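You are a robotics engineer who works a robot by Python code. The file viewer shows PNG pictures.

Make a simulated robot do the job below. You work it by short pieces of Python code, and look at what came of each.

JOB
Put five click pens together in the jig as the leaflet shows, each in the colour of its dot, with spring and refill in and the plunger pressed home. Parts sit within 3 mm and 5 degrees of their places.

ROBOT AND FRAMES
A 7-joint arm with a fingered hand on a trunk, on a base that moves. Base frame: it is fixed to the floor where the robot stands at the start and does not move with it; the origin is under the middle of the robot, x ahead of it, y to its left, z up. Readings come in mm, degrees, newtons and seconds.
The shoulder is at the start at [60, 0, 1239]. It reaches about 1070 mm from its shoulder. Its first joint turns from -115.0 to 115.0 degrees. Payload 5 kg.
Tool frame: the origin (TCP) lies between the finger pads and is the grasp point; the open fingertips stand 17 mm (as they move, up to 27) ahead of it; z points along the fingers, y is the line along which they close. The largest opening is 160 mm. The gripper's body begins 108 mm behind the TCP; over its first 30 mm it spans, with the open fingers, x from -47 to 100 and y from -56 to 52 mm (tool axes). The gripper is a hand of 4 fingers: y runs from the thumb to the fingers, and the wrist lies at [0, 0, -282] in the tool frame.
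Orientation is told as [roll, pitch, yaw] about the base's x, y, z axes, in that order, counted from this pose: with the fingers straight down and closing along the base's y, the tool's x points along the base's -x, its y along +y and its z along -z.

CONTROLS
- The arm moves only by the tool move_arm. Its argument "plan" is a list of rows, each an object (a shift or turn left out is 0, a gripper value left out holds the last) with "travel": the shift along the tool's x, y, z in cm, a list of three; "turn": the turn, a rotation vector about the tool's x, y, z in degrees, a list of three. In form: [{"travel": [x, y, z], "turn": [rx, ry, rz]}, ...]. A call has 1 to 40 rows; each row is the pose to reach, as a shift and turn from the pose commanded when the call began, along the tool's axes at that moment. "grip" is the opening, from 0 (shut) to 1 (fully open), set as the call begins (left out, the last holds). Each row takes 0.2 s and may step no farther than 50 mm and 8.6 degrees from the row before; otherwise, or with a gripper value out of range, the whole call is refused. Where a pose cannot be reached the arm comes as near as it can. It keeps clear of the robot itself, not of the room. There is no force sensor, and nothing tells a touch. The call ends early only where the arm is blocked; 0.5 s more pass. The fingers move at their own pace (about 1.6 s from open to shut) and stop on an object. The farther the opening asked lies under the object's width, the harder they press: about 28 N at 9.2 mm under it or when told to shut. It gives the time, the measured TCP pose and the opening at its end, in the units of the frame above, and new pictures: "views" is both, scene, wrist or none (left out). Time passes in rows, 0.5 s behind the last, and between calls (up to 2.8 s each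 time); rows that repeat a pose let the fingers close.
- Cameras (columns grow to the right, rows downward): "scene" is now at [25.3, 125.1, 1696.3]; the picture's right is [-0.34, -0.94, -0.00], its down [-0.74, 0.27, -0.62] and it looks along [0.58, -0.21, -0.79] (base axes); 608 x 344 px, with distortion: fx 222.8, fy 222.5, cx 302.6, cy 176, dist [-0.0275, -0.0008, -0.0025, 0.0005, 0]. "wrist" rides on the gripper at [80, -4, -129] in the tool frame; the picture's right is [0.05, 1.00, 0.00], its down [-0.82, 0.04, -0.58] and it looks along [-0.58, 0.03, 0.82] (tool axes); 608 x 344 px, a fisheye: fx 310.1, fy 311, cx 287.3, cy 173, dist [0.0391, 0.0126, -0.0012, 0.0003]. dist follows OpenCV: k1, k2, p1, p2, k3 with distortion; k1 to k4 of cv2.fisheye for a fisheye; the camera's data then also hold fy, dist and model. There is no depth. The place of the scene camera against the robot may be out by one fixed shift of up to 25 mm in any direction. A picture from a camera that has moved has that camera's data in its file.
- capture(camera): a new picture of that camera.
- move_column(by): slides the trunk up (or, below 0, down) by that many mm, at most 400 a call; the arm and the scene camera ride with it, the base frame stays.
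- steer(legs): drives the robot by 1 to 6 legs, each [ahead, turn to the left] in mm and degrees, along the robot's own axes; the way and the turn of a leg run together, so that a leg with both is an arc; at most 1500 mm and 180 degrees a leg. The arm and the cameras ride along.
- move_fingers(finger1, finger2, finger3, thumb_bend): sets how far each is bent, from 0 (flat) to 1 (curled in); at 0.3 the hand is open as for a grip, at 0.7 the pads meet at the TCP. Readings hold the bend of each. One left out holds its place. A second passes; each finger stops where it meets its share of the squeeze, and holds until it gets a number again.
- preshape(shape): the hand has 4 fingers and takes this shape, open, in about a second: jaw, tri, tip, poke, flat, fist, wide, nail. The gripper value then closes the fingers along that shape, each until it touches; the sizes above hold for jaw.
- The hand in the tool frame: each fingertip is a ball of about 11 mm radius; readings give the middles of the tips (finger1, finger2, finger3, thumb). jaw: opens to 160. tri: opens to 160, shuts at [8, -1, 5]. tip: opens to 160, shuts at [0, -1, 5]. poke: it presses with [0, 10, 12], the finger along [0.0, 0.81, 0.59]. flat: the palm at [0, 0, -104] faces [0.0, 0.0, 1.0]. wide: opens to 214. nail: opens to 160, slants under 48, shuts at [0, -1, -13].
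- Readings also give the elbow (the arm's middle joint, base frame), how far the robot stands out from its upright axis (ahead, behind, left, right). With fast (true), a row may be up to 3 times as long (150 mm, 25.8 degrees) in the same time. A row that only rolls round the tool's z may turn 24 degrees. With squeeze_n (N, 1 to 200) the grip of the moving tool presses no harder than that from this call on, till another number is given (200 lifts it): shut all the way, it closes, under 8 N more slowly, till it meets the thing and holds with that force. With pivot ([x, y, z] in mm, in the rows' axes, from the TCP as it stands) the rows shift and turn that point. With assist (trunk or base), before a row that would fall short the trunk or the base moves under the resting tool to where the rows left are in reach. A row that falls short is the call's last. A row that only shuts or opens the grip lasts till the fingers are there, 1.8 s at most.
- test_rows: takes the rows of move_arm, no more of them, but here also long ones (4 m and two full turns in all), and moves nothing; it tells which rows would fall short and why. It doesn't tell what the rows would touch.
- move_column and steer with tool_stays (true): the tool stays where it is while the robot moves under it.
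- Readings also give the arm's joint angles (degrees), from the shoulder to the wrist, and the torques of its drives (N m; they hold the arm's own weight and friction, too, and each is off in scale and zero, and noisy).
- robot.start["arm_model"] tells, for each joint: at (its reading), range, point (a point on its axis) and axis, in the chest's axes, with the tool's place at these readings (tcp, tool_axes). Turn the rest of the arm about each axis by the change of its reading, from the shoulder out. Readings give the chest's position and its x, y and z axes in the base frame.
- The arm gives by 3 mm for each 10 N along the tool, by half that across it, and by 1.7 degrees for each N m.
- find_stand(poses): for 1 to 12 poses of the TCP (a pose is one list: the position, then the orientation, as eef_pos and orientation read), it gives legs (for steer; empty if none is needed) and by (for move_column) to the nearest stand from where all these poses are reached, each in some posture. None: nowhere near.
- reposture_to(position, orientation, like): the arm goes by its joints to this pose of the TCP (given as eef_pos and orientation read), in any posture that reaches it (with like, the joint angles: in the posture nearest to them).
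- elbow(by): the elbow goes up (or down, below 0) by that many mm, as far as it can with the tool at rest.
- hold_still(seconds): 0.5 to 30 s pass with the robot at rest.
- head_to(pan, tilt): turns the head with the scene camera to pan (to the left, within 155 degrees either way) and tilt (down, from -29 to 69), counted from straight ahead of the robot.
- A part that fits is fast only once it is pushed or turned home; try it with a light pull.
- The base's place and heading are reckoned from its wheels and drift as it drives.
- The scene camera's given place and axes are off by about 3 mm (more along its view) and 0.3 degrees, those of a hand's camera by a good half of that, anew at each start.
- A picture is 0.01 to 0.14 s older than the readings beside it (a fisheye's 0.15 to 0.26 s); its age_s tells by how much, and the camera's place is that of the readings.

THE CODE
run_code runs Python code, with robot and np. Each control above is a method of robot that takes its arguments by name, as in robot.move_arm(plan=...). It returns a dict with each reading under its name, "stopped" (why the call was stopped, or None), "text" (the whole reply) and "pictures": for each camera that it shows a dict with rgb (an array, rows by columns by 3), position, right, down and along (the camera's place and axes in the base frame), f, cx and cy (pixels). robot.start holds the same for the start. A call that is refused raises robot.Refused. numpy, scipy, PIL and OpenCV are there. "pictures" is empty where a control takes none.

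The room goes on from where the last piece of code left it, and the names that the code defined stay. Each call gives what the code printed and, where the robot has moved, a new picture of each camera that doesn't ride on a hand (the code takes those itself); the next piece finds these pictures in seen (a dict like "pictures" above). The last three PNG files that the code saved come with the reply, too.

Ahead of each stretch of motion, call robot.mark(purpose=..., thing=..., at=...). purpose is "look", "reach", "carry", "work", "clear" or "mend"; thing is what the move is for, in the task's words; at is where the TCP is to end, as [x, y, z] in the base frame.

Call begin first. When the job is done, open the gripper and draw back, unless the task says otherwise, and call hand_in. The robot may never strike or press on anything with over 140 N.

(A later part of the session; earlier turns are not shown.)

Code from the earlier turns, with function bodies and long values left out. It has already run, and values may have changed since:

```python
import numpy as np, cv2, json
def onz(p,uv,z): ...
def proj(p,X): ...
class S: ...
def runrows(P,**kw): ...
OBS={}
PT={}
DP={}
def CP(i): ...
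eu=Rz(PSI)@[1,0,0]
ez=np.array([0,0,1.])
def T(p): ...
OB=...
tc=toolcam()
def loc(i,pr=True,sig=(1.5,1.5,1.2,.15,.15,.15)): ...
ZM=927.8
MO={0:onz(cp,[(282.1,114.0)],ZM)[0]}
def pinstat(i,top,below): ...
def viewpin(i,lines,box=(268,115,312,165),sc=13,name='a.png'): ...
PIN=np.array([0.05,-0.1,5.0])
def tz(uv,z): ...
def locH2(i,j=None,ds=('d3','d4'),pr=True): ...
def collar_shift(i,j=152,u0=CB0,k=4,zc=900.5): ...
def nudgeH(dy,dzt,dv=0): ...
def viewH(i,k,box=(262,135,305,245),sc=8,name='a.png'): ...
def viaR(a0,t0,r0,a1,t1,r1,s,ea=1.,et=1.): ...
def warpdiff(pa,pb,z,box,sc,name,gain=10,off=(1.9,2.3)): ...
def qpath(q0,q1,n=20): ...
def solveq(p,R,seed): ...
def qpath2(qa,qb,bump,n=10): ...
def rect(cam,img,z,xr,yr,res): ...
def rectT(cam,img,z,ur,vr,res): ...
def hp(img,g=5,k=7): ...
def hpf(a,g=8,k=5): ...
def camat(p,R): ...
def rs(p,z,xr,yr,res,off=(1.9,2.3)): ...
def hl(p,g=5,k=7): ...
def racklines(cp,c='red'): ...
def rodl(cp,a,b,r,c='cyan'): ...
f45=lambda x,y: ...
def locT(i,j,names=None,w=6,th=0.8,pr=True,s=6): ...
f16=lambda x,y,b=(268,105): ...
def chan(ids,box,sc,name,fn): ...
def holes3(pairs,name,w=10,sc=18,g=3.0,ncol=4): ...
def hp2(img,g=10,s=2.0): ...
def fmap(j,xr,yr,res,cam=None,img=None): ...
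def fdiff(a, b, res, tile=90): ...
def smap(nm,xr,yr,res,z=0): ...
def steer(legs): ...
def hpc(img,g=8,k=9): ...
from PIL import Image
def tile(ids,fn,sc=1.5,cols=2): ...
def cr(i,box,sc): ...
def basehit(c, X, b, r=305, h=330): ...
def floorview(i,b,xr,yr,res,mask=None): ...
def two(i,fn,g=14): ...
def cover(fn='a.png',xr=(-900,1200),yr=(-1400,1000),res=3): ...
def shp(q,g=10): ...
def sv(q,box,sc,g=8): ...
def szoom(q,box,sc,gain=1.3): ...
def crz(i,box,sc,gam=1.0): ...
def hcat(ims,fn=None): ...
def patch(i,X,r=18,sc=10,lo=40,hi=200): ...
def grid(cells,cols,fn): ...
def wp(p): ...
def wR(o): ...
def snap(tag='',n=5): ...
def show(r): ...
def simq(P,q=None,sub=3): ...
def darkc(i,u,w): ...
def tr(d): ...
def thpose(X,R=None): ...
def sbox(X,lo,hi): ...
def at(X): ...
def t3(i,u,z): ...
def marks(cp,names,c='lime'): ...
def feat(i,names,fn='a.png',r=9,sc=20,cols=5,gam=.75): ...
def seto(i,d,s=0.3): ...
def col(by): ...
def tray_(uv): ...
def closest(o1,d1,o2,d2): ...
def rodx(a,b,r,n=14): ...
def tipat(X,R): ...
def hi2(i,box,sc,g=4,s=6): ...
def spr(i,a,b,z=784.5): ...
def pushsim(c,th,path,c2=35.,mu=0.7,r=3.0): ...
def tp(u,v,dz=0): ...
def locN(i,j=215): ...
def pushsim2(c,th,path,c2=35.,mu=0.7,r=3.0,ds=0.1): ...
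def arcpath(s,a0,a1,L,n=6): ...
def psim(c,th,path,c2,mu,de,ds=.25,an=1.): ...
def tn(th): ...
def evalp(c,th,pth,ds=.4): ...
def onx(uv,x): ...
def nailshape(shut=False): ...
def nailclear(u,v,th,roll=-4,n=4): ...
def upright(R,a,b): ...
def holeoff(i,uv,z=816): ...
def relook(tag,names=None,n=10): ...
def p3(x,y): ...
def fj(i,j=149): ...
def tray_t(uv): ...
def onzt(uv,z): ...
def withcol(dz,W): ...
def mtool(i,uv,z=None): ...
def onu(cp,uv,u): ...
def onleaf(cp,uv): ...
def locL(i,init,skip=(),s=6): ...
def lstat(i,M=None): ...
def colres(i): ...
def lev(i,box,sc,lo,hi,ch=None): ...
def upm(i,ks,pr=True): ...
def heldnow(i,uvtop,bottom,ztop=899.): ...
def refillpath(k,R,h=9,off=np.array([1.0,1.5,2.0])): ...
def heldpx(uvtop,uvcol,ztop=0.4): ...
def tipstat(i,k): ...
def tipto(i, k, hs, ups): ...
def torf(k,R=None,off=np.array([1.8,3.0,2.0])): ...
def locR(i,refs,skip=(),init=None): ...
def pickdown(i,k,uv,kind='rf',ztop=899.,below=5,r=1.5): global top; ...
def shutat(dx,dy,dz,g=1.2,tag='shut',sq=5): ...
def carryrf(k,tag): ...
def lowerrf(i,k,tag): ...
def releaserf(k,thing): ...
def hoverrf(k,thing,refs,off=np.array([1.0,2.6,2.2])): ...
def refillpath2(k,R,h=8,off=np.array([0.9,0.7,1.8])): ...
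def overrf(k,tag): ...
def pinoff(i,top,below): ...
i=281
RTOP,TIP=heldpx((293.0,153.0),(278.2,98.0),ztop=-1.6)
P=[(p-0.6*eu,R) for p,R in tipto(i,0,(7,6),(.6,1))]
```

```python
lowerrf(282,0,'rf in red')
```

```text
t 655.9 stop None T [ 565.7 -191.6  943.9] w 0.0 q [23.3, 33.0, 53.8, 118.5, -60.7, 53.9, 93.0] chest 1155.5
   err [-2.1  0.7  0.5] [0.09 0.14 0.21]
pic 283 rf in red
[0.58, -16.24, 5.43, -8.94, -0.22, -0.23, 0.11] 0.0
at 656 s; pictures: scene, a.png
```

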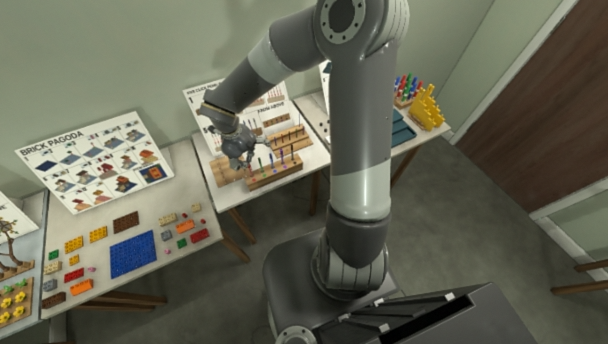

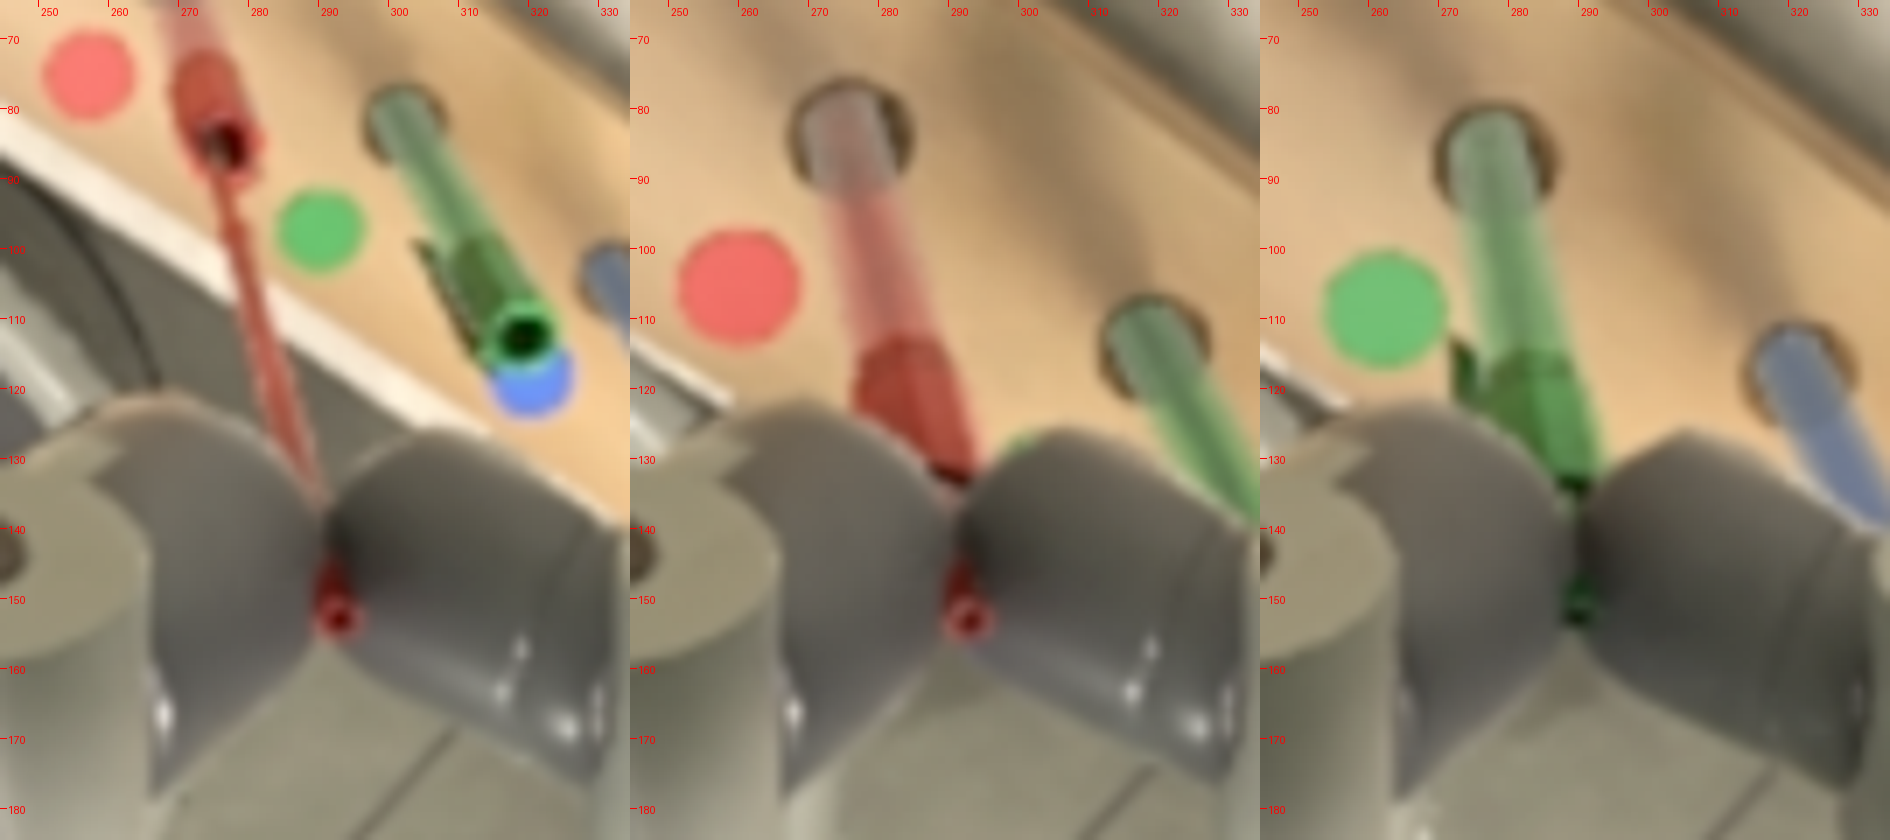

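```python
releaserf(0,'red refill')
```

```text
t 657.9 stop None T [ 565.6 -192.   942.6] w 11.0 q [23.3, 33.0, 53.7, 118.5, -60.7, 53.8, 93.1] chest 1155.4
   err [-2.1  0.2 -0.8] [-0.05  0.28  0.11]
pic 284 red refill released
11.0
at 658 s; pictures: scene, a.png
```

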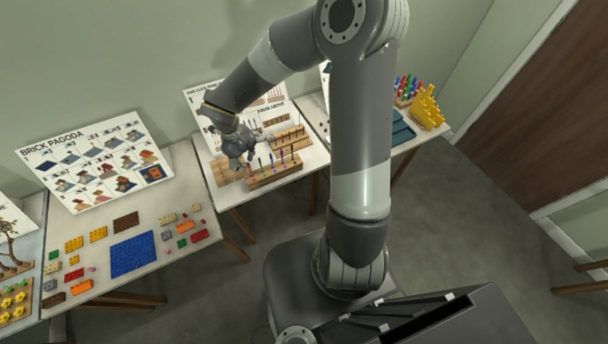

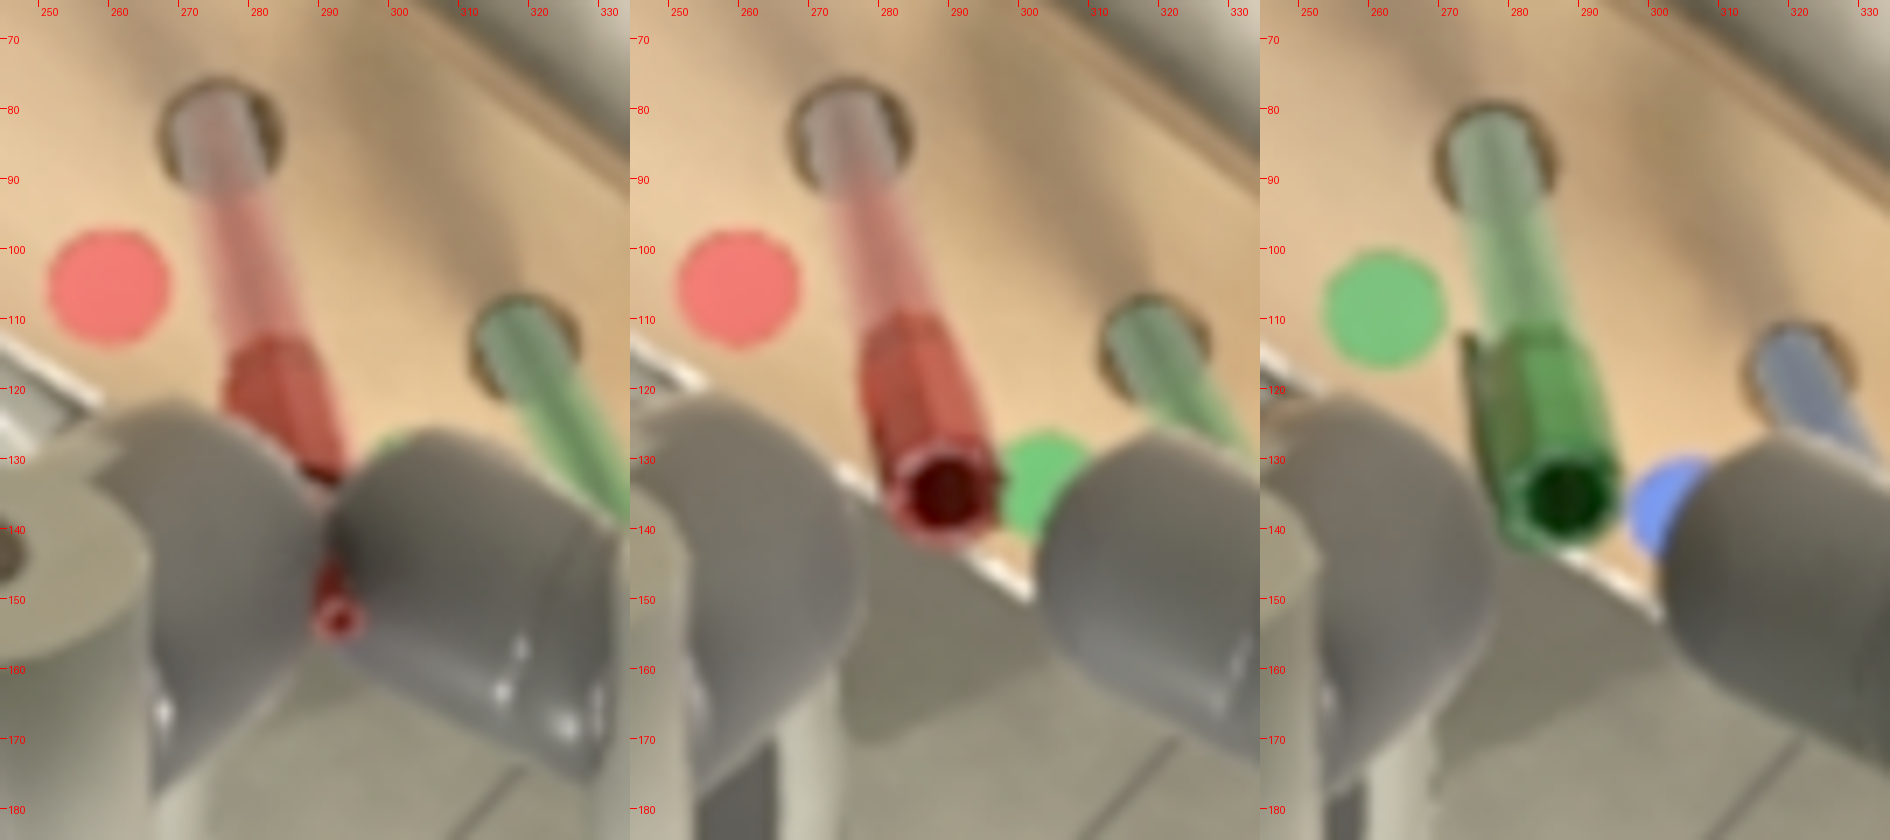

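```python
hoverrf(4,'blue refill',(275,277,210,267),off=np.array([0.3,2.2,2.2]))
```

```text
q range [ 25.  32.  45.  78. -62.  55.  45.] [ 38.  56.  55. 118. -58.  68.  90.] max step [3.1 3.  1.2 5.1 1.4 1.7 4.9]
13 rows; nearest: [(6.7, 'bar0', 'thtip', 0), (7.6, 'rf4', 'thtip', 12), (20.3, 'bar1', 'f2tip', 0), (40.1, 'leaflet', 'f1tip', 10)]
every row is in reach
t 661.7 stop None T [ 739.8 -495.   912.4] w 11.1 q [37.3, 56.4, 45.0, 77.6, -61.9, 67.1, 44.2] chest 1155.2
   err [-1.4  1.5 -2.4] [ 0.16 -0.    0.42]
pic 285 hover rf4
loc 285 [ 2.27  1.8   0.26 -0.14  0.4   0.15] sd [0.26 0.33 0.67] res {'rf4b': [0.7, 0.3], 'pl2t': [0.0, 0.0], 'rscrewL': [-0.2, -0.4], 'h3': [0.6, -0.3], 'jscrewR': [-0.4, 0.2], 'rf4t': [0.2, -0.9], 'pl0b': [-0.5, 0.3], 'pl1b': [-0.6, 0.4], 'pl2b': [-0.2, 0.1], 'pl3b': [0.1, 0.6], 'h4': [0.2, -0.5]}
at 662 s; pictures: scene, a.png, b.png
```

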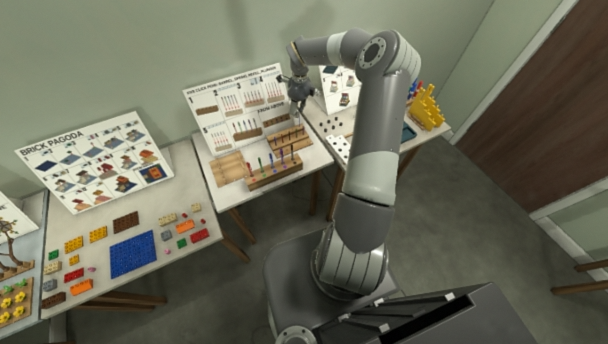

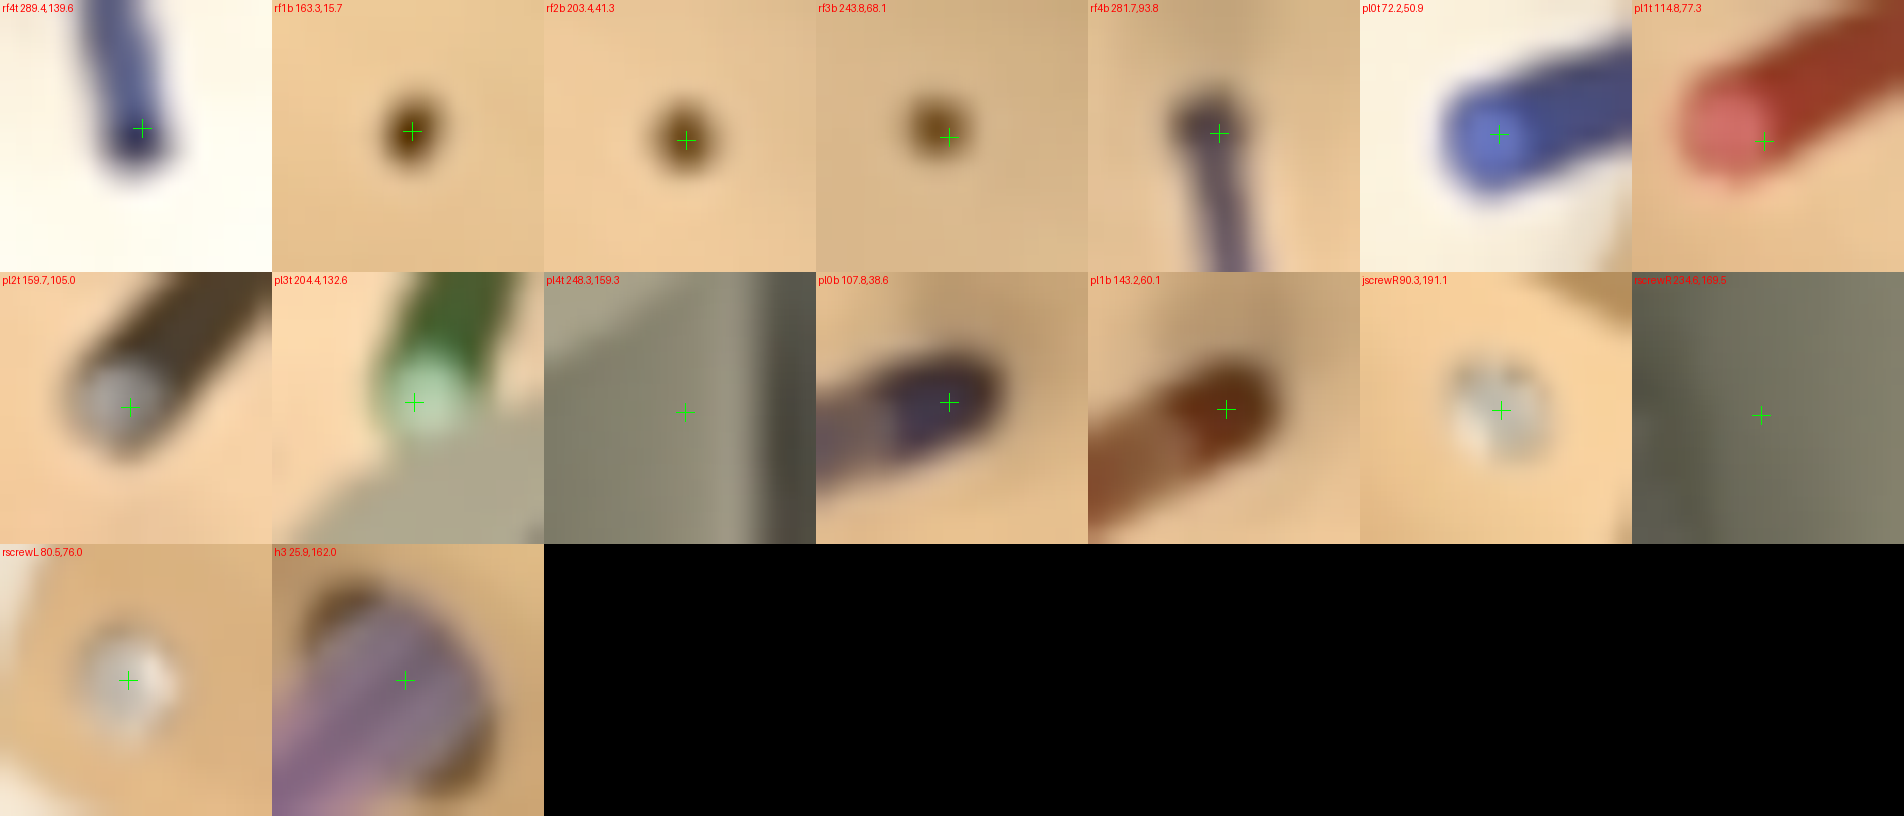

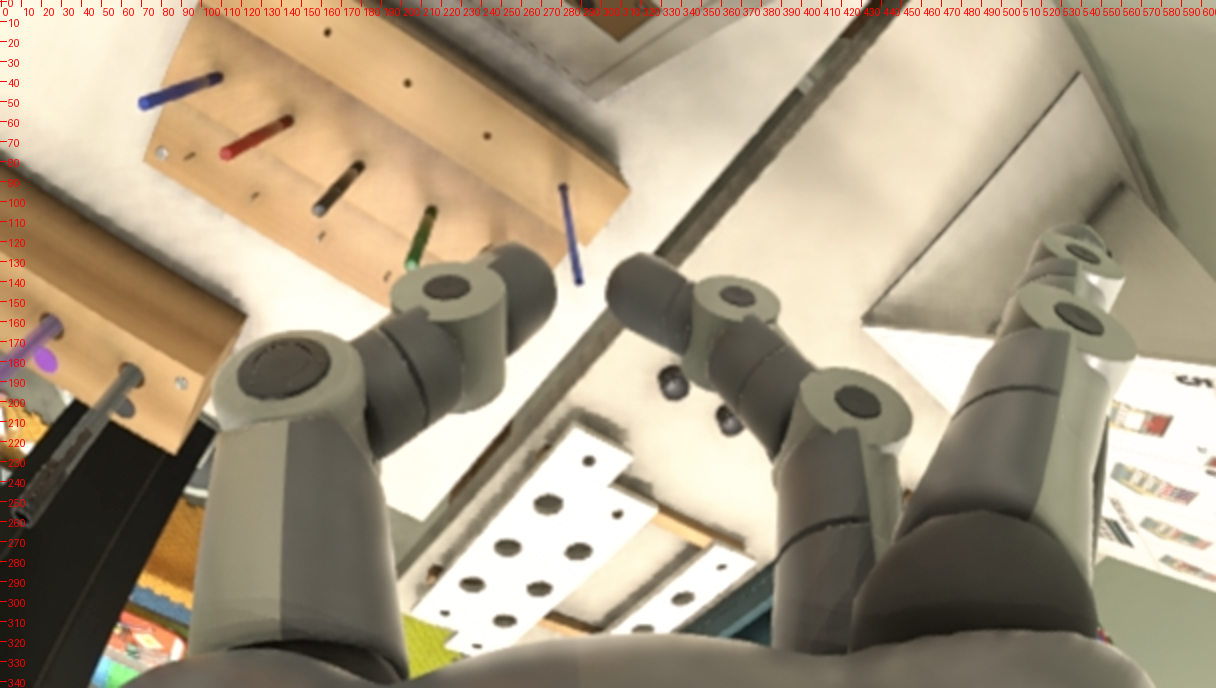

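```python
i=285
for k in [k for k in OBS if k[0]==i]: del OBS[k]
seto(i,{'rf1b':(0,.1),'rf2b':(-.1,-.1),'rf3b':(-.7,-.6),'rf4b':(-.6,-.4),'pl2t':(-.6,-.4),'pl3t':(.8,-.2),'pl0b':(.3,-.4),'pl1b':(.2,-.3),'jscrewR':(0,0),'rscrewL':(-.1,.2),'h3':(-.3,.5)},0.4);loc(i,sig=(2.5,2.5,2,.25,.25,.25))
top=onz(CP(i),(289.0,140.6),899)[0];print(T(top));pinstat(i,top,6)
o,dz=pinoff(i,top,6)
def atpin(ref,tag,top,below,r):
    snap(tag,10);j=S.i
    locT(j,ref,w=5,s=8,pr=False);print(DP[j].round(2),len([1 for q in OBS if q[0]==j]));pinstat(j,top,below)
    viewpin(j,rodl(CP(j),top,top-below*ez,r)+[(proj(tc,PIN+np.array([[-3,0,0],[3,0,0]])),'magenta')],box=(268,120,312,170))
if abs(o[0])<1.5:
    col(dz);S.last=robot.hold_still(seconds=0.5);atpin(285,'at rf4 b',top,6,1.5)
```

```text
loc 285 [ 1.79  1.45  0.87 -0.06  0.1   0.07] sd [0.28 0.35 0.61] res {'rf1b': [-0.1, -0.2], 'rf2b': [-0.1, -0.1], 'rf3b': [0.5, 0.3], 'rf4b': [0.3, -0.0], 'pl2t': [0.6, -0.1], 'pl3t': [-0.8, -0.4], 'pl0b': [-0.3, 0.5], 'pl1b': [-0.3, 0.3], 'jscrewR': [-0.1, 0.1], 'rscrewL': [-0.0, 0.0], 'h3': [0.1, -0.3]}
[ 740.84 -495.33  899.  ]
pinch above wanted 17.2 needed shift tool [-1.71  0.36 -0.09]
at 662 s; pictures: none, as the robot has not moved
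```

```python
d=S.R@np.array([-1.4,0,0])*[1,1,0]
runrows([(S.p+d*.7+ez*dz*.4,S.R),(S.p+d+ez*dz*.8,S.R),(S.p+d+ez*dz,S.R)]);S.last=robot.hold_still(seconds=0.5)
atpin(285,'at rf4 b',top,6,1.5)
```

```text
t 663.1 stop None T [ 738.6 -496.7  895.7] w 11.1 q [37.1, 57.7, 44.2, 78.0, -62.0, 65.2, 45.3] chest 1155.2
   err [-1.3  0.6 -1.9] [ 0.37 -0.08  0.33]
pic 286 at rf4 b
[1.19 1.02 1.16 0.06 0.12 0.08] 10
pinch above wanted -0.4 needed shift tool [-0.15  0.44  0.02]
at 664 s; pictures: scene, a.png
```

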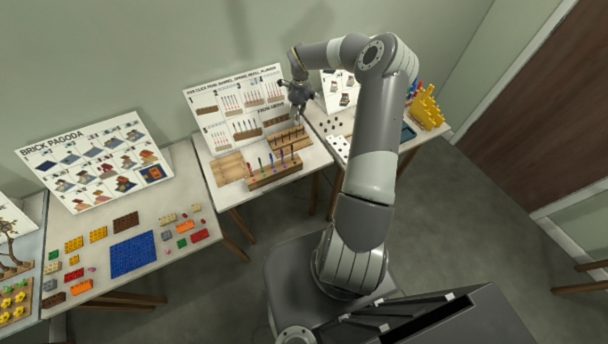

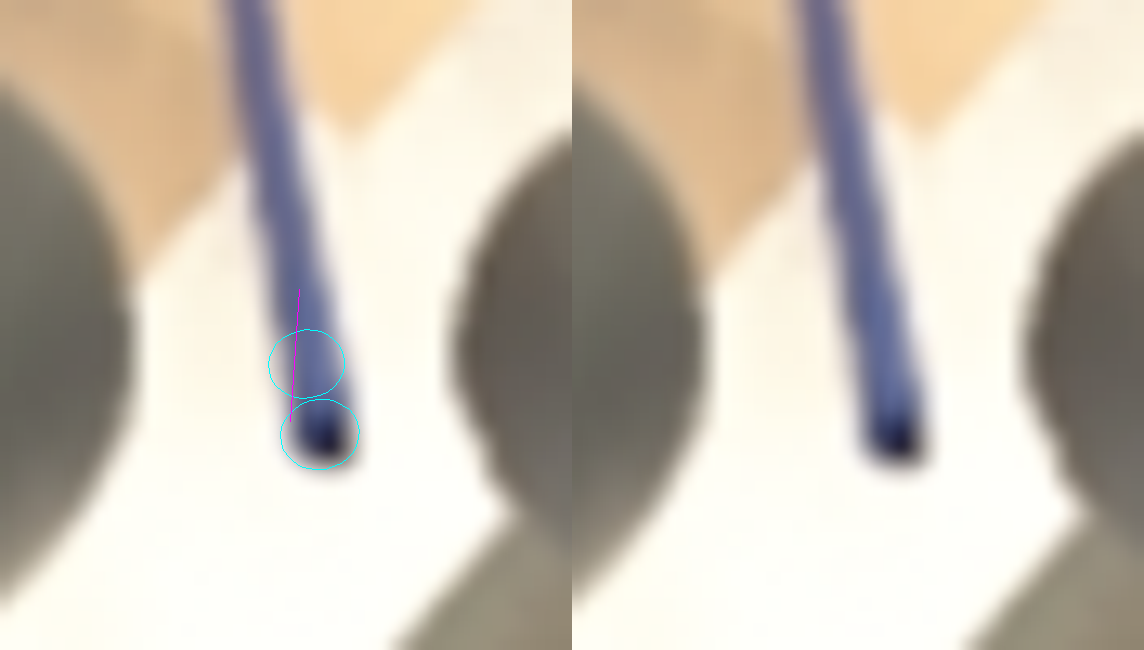

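```python
i=shutat(0,0,0,tag='rf4 shut b');pinstat(i,top,6)
hcat([crz(k,(255,80,325,180),8,0.7) for k in (i-1,i,279)],'a.png')
```

```text
t 665.3 stop None T [ 738.8 -496.7  896.1] w 0.3 q [37.1, 57.6, 44.3, 78.0, -62.1, 65.2, 45.3] chest 1155.2
   err [-1.1  0.7 -1.5] [ 0.37 -0.08  0.33]
pic 287 rf4 shut b
[1.28 0.96 1.31 0.06 0.1  0.1 ] 0.3 [-0.2, 9.1, 6.7] [-0.4, -12.2, 3.7]
pinch above wanted -0.1 needed shift tool [-0.18  0.3   0.01]
at 666 s; pictures: scene, a.png
```

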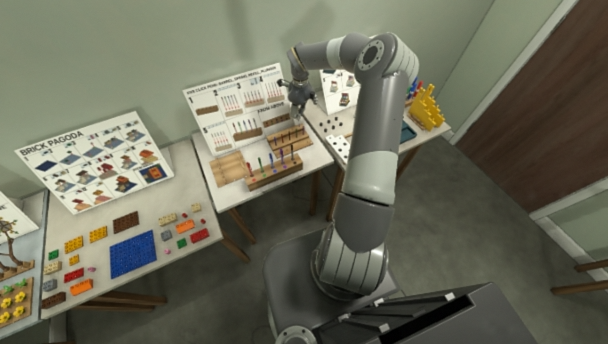

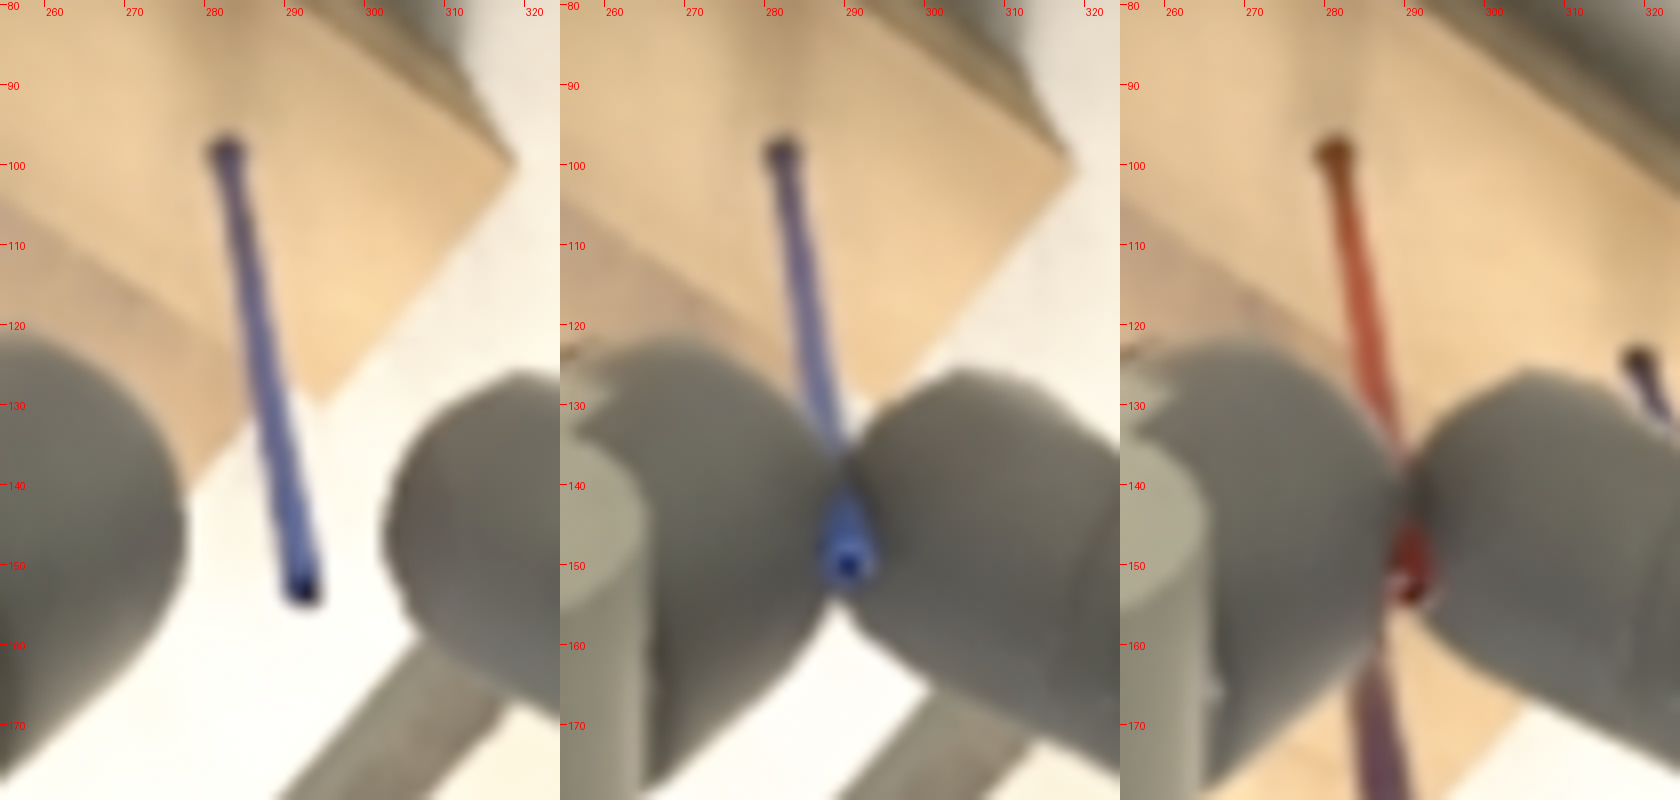

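```python
robot.mark(purpose='carry',thing='blue refill',at=[float(x) for x in MO[2]+ez*14])
col(96);OB.pop('rf4');snap('rf4 lifted b',10);i=S.i;DP[i]=DP[i-1].copy()
hcat([crz(k,(262,80,305,165),12,0.7) for k in (i-1,i,214)],'a.png')
```

```text
t 667.6 stop None T [ 738.6 -496.8  990.3] w 0.3 q [37.2, 57.8, 44.5, 78.0, -62.4, 65.2, 45.4] chest 1252.3
   err [-1.3  0.5 -3.3] [ 0.37 -0.08  0.33]
pic 288 rf4 lifted b
at 668 s; pictures: scene, a.png
```

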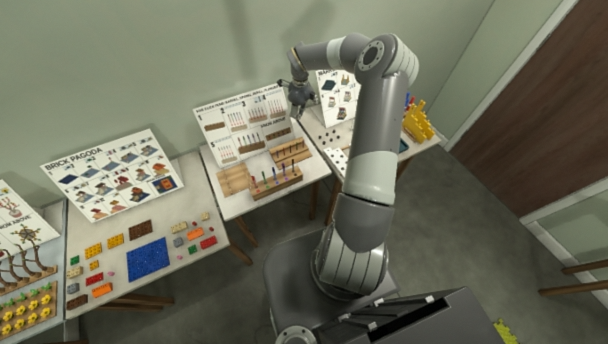

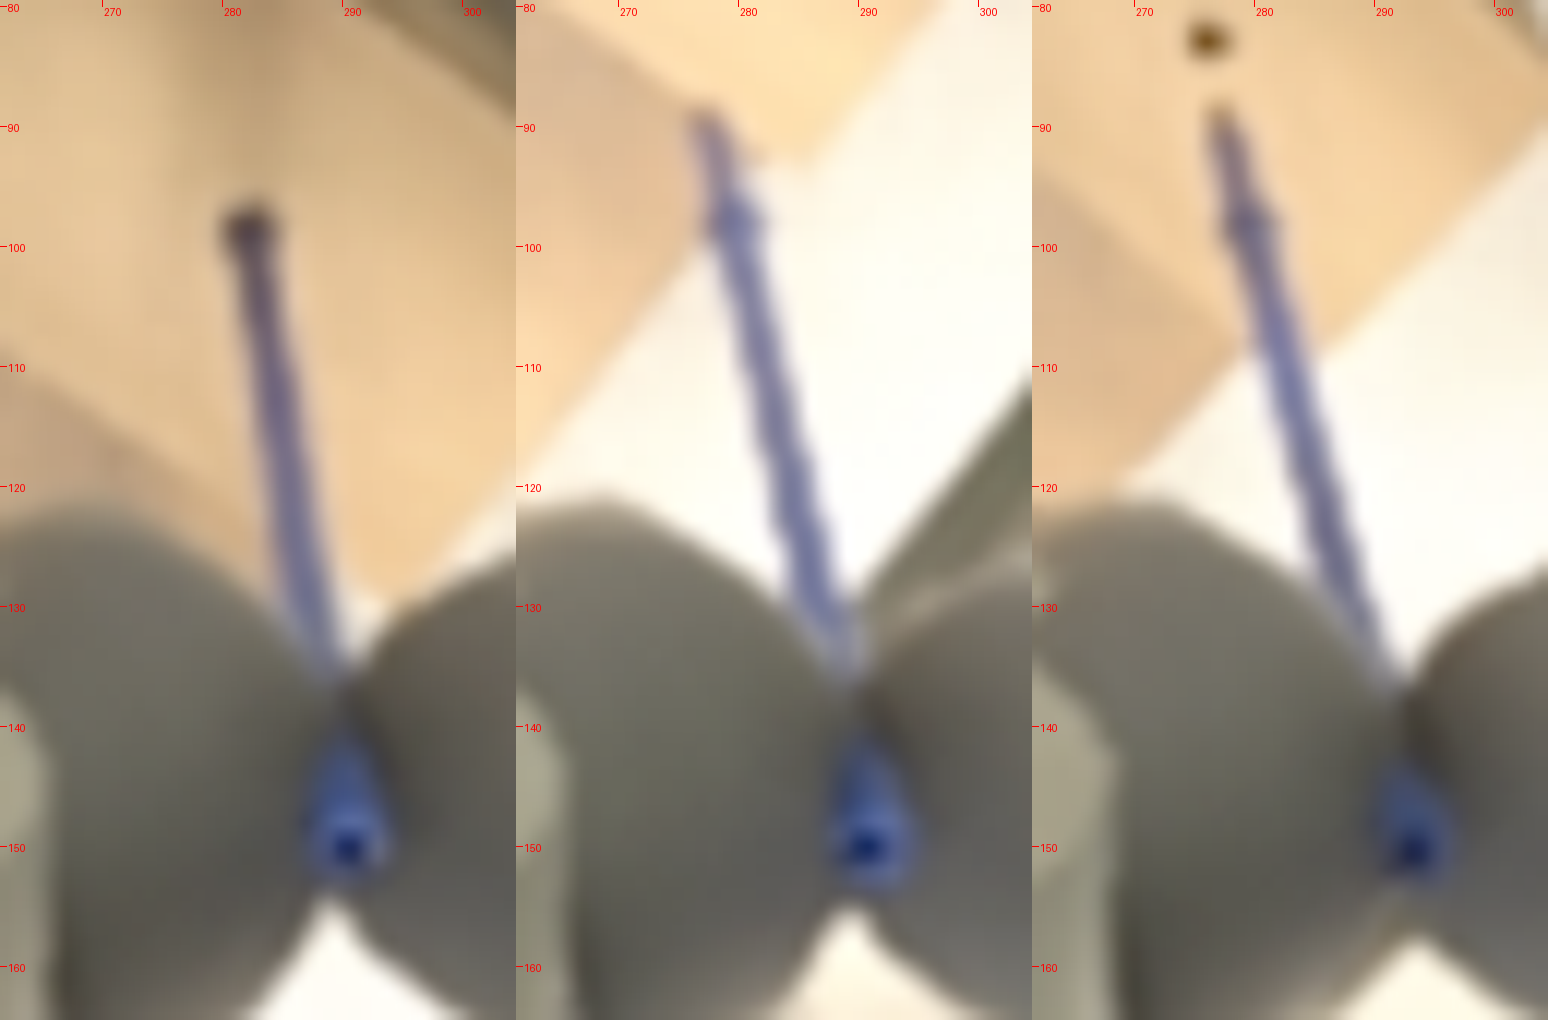

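```python
RTOP,TIP=heldpx((290.9,150.0),(279.3,97.7),ztop=-1.0);print(RTOP.round(1),TIP.round(1),proj(tc,TIP))
refillpath2.__defaults__=(8,np.array([-0.9,1.0,1.0]))
carryrf(2,'rf over blue')
```

```text
[ 1.9  0.1 -1. ] [ -4.7  -9.7 106.4] [[277.06  87.69]]
q range [ 38.  32.  45.  81. -62.  49.  47.] [ 41.  56.  55. 121. -57.  64.  81.] max step [0.8 3.2 1.4 4.8 0.8 1.8 3.6]
12 rows; nearest: [(7.1, 'bar2', 'part', 11), (29.1, 'bar3', 'part', 9), (42.8, 'bar1', 'part', 11), (50.1, 'pl4', 'part', 0)]
every row is in reach
t 670.5 stop None T [ 564.  -283.7 1041.9] w 0.3 q [37.9, 31.4, 55.4, 121.1, -56.9, 49.7, 80.5] chest 1252.0
   err [-3.3  1.2  0.2] [0.03 0.14 0.47]
pic 289 rf over blue
loc 289 [-0.88  1.25  1.67 -0.03 -0.03  0.1 ] sd [0.36 0.4  0.89] res {'d2': [0.1, -0.0], 'd3': [0.1, 0.1], 'm1': [-0.4, 0.0], 'm3': [0.2, -0.0]}
tip above mouth 8.2 shift T [ 1.68 -1.31] lean deg [-0.13  0.03]
mouth px [[278.94  84.2 ]]
at 671 s; pictures: scene, a.png, b.png
```

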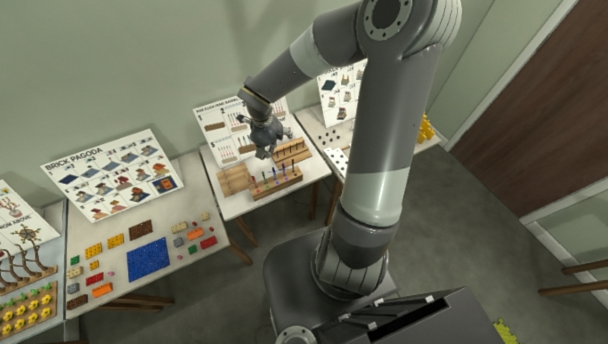

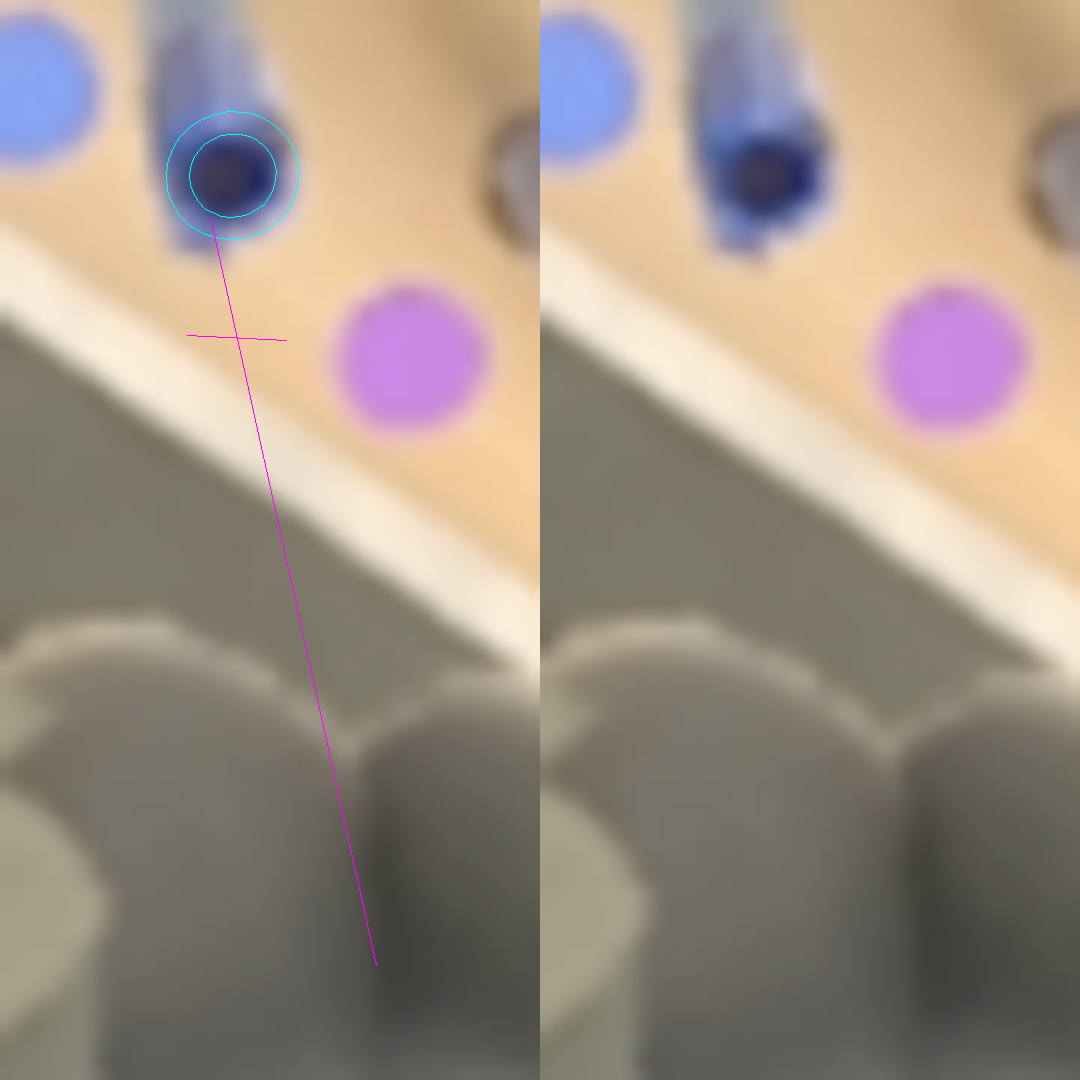

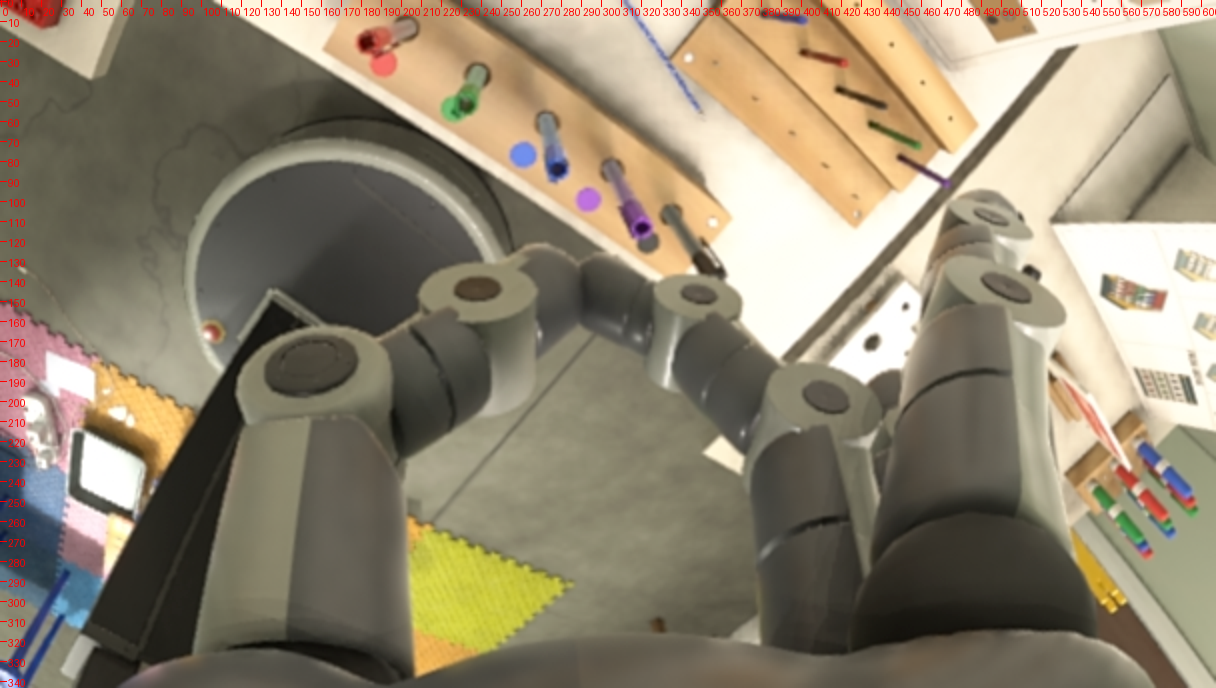

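```python
snap('blue fallen',25);i=S.i;DP[i]=DP[i-1].copy()
for (a,n) in [k for k in OBS if k[0]==i-1]: OBS[(i,n)]=OBS[(a,n)]
crz(i,(295,0,385,75),16,0.9).save('a.png')
sc=seen['scene']['rgb'];Image.fromarray(sc).crop((200,110,340,220)).resize((1400,1100),Image.BICUBIC).save('b.png')
for uv in ((313,0),(334,30),(351,57)): print(uv,T(onz(CP(i),uv,783)[0]).round(1))
print(S.last['fingertips'],S.last['gripper_width'])
```

```text
pic 290 blue fallen
(313, 0) [ 652.2 -283.8  783. ]
(334, 30) [ 639.4 -328.2  783. ]
(351, 57) [ 626.6 -368.7  783. ]
[[29.9, 104.4, 1.3], [-0.7, 6.4, 4.8], [-30.0, 98.9, 2.0], [-0.1, -11.3, 2.4]] 0.3
at 671 s; pictures: a.png, b.png
```

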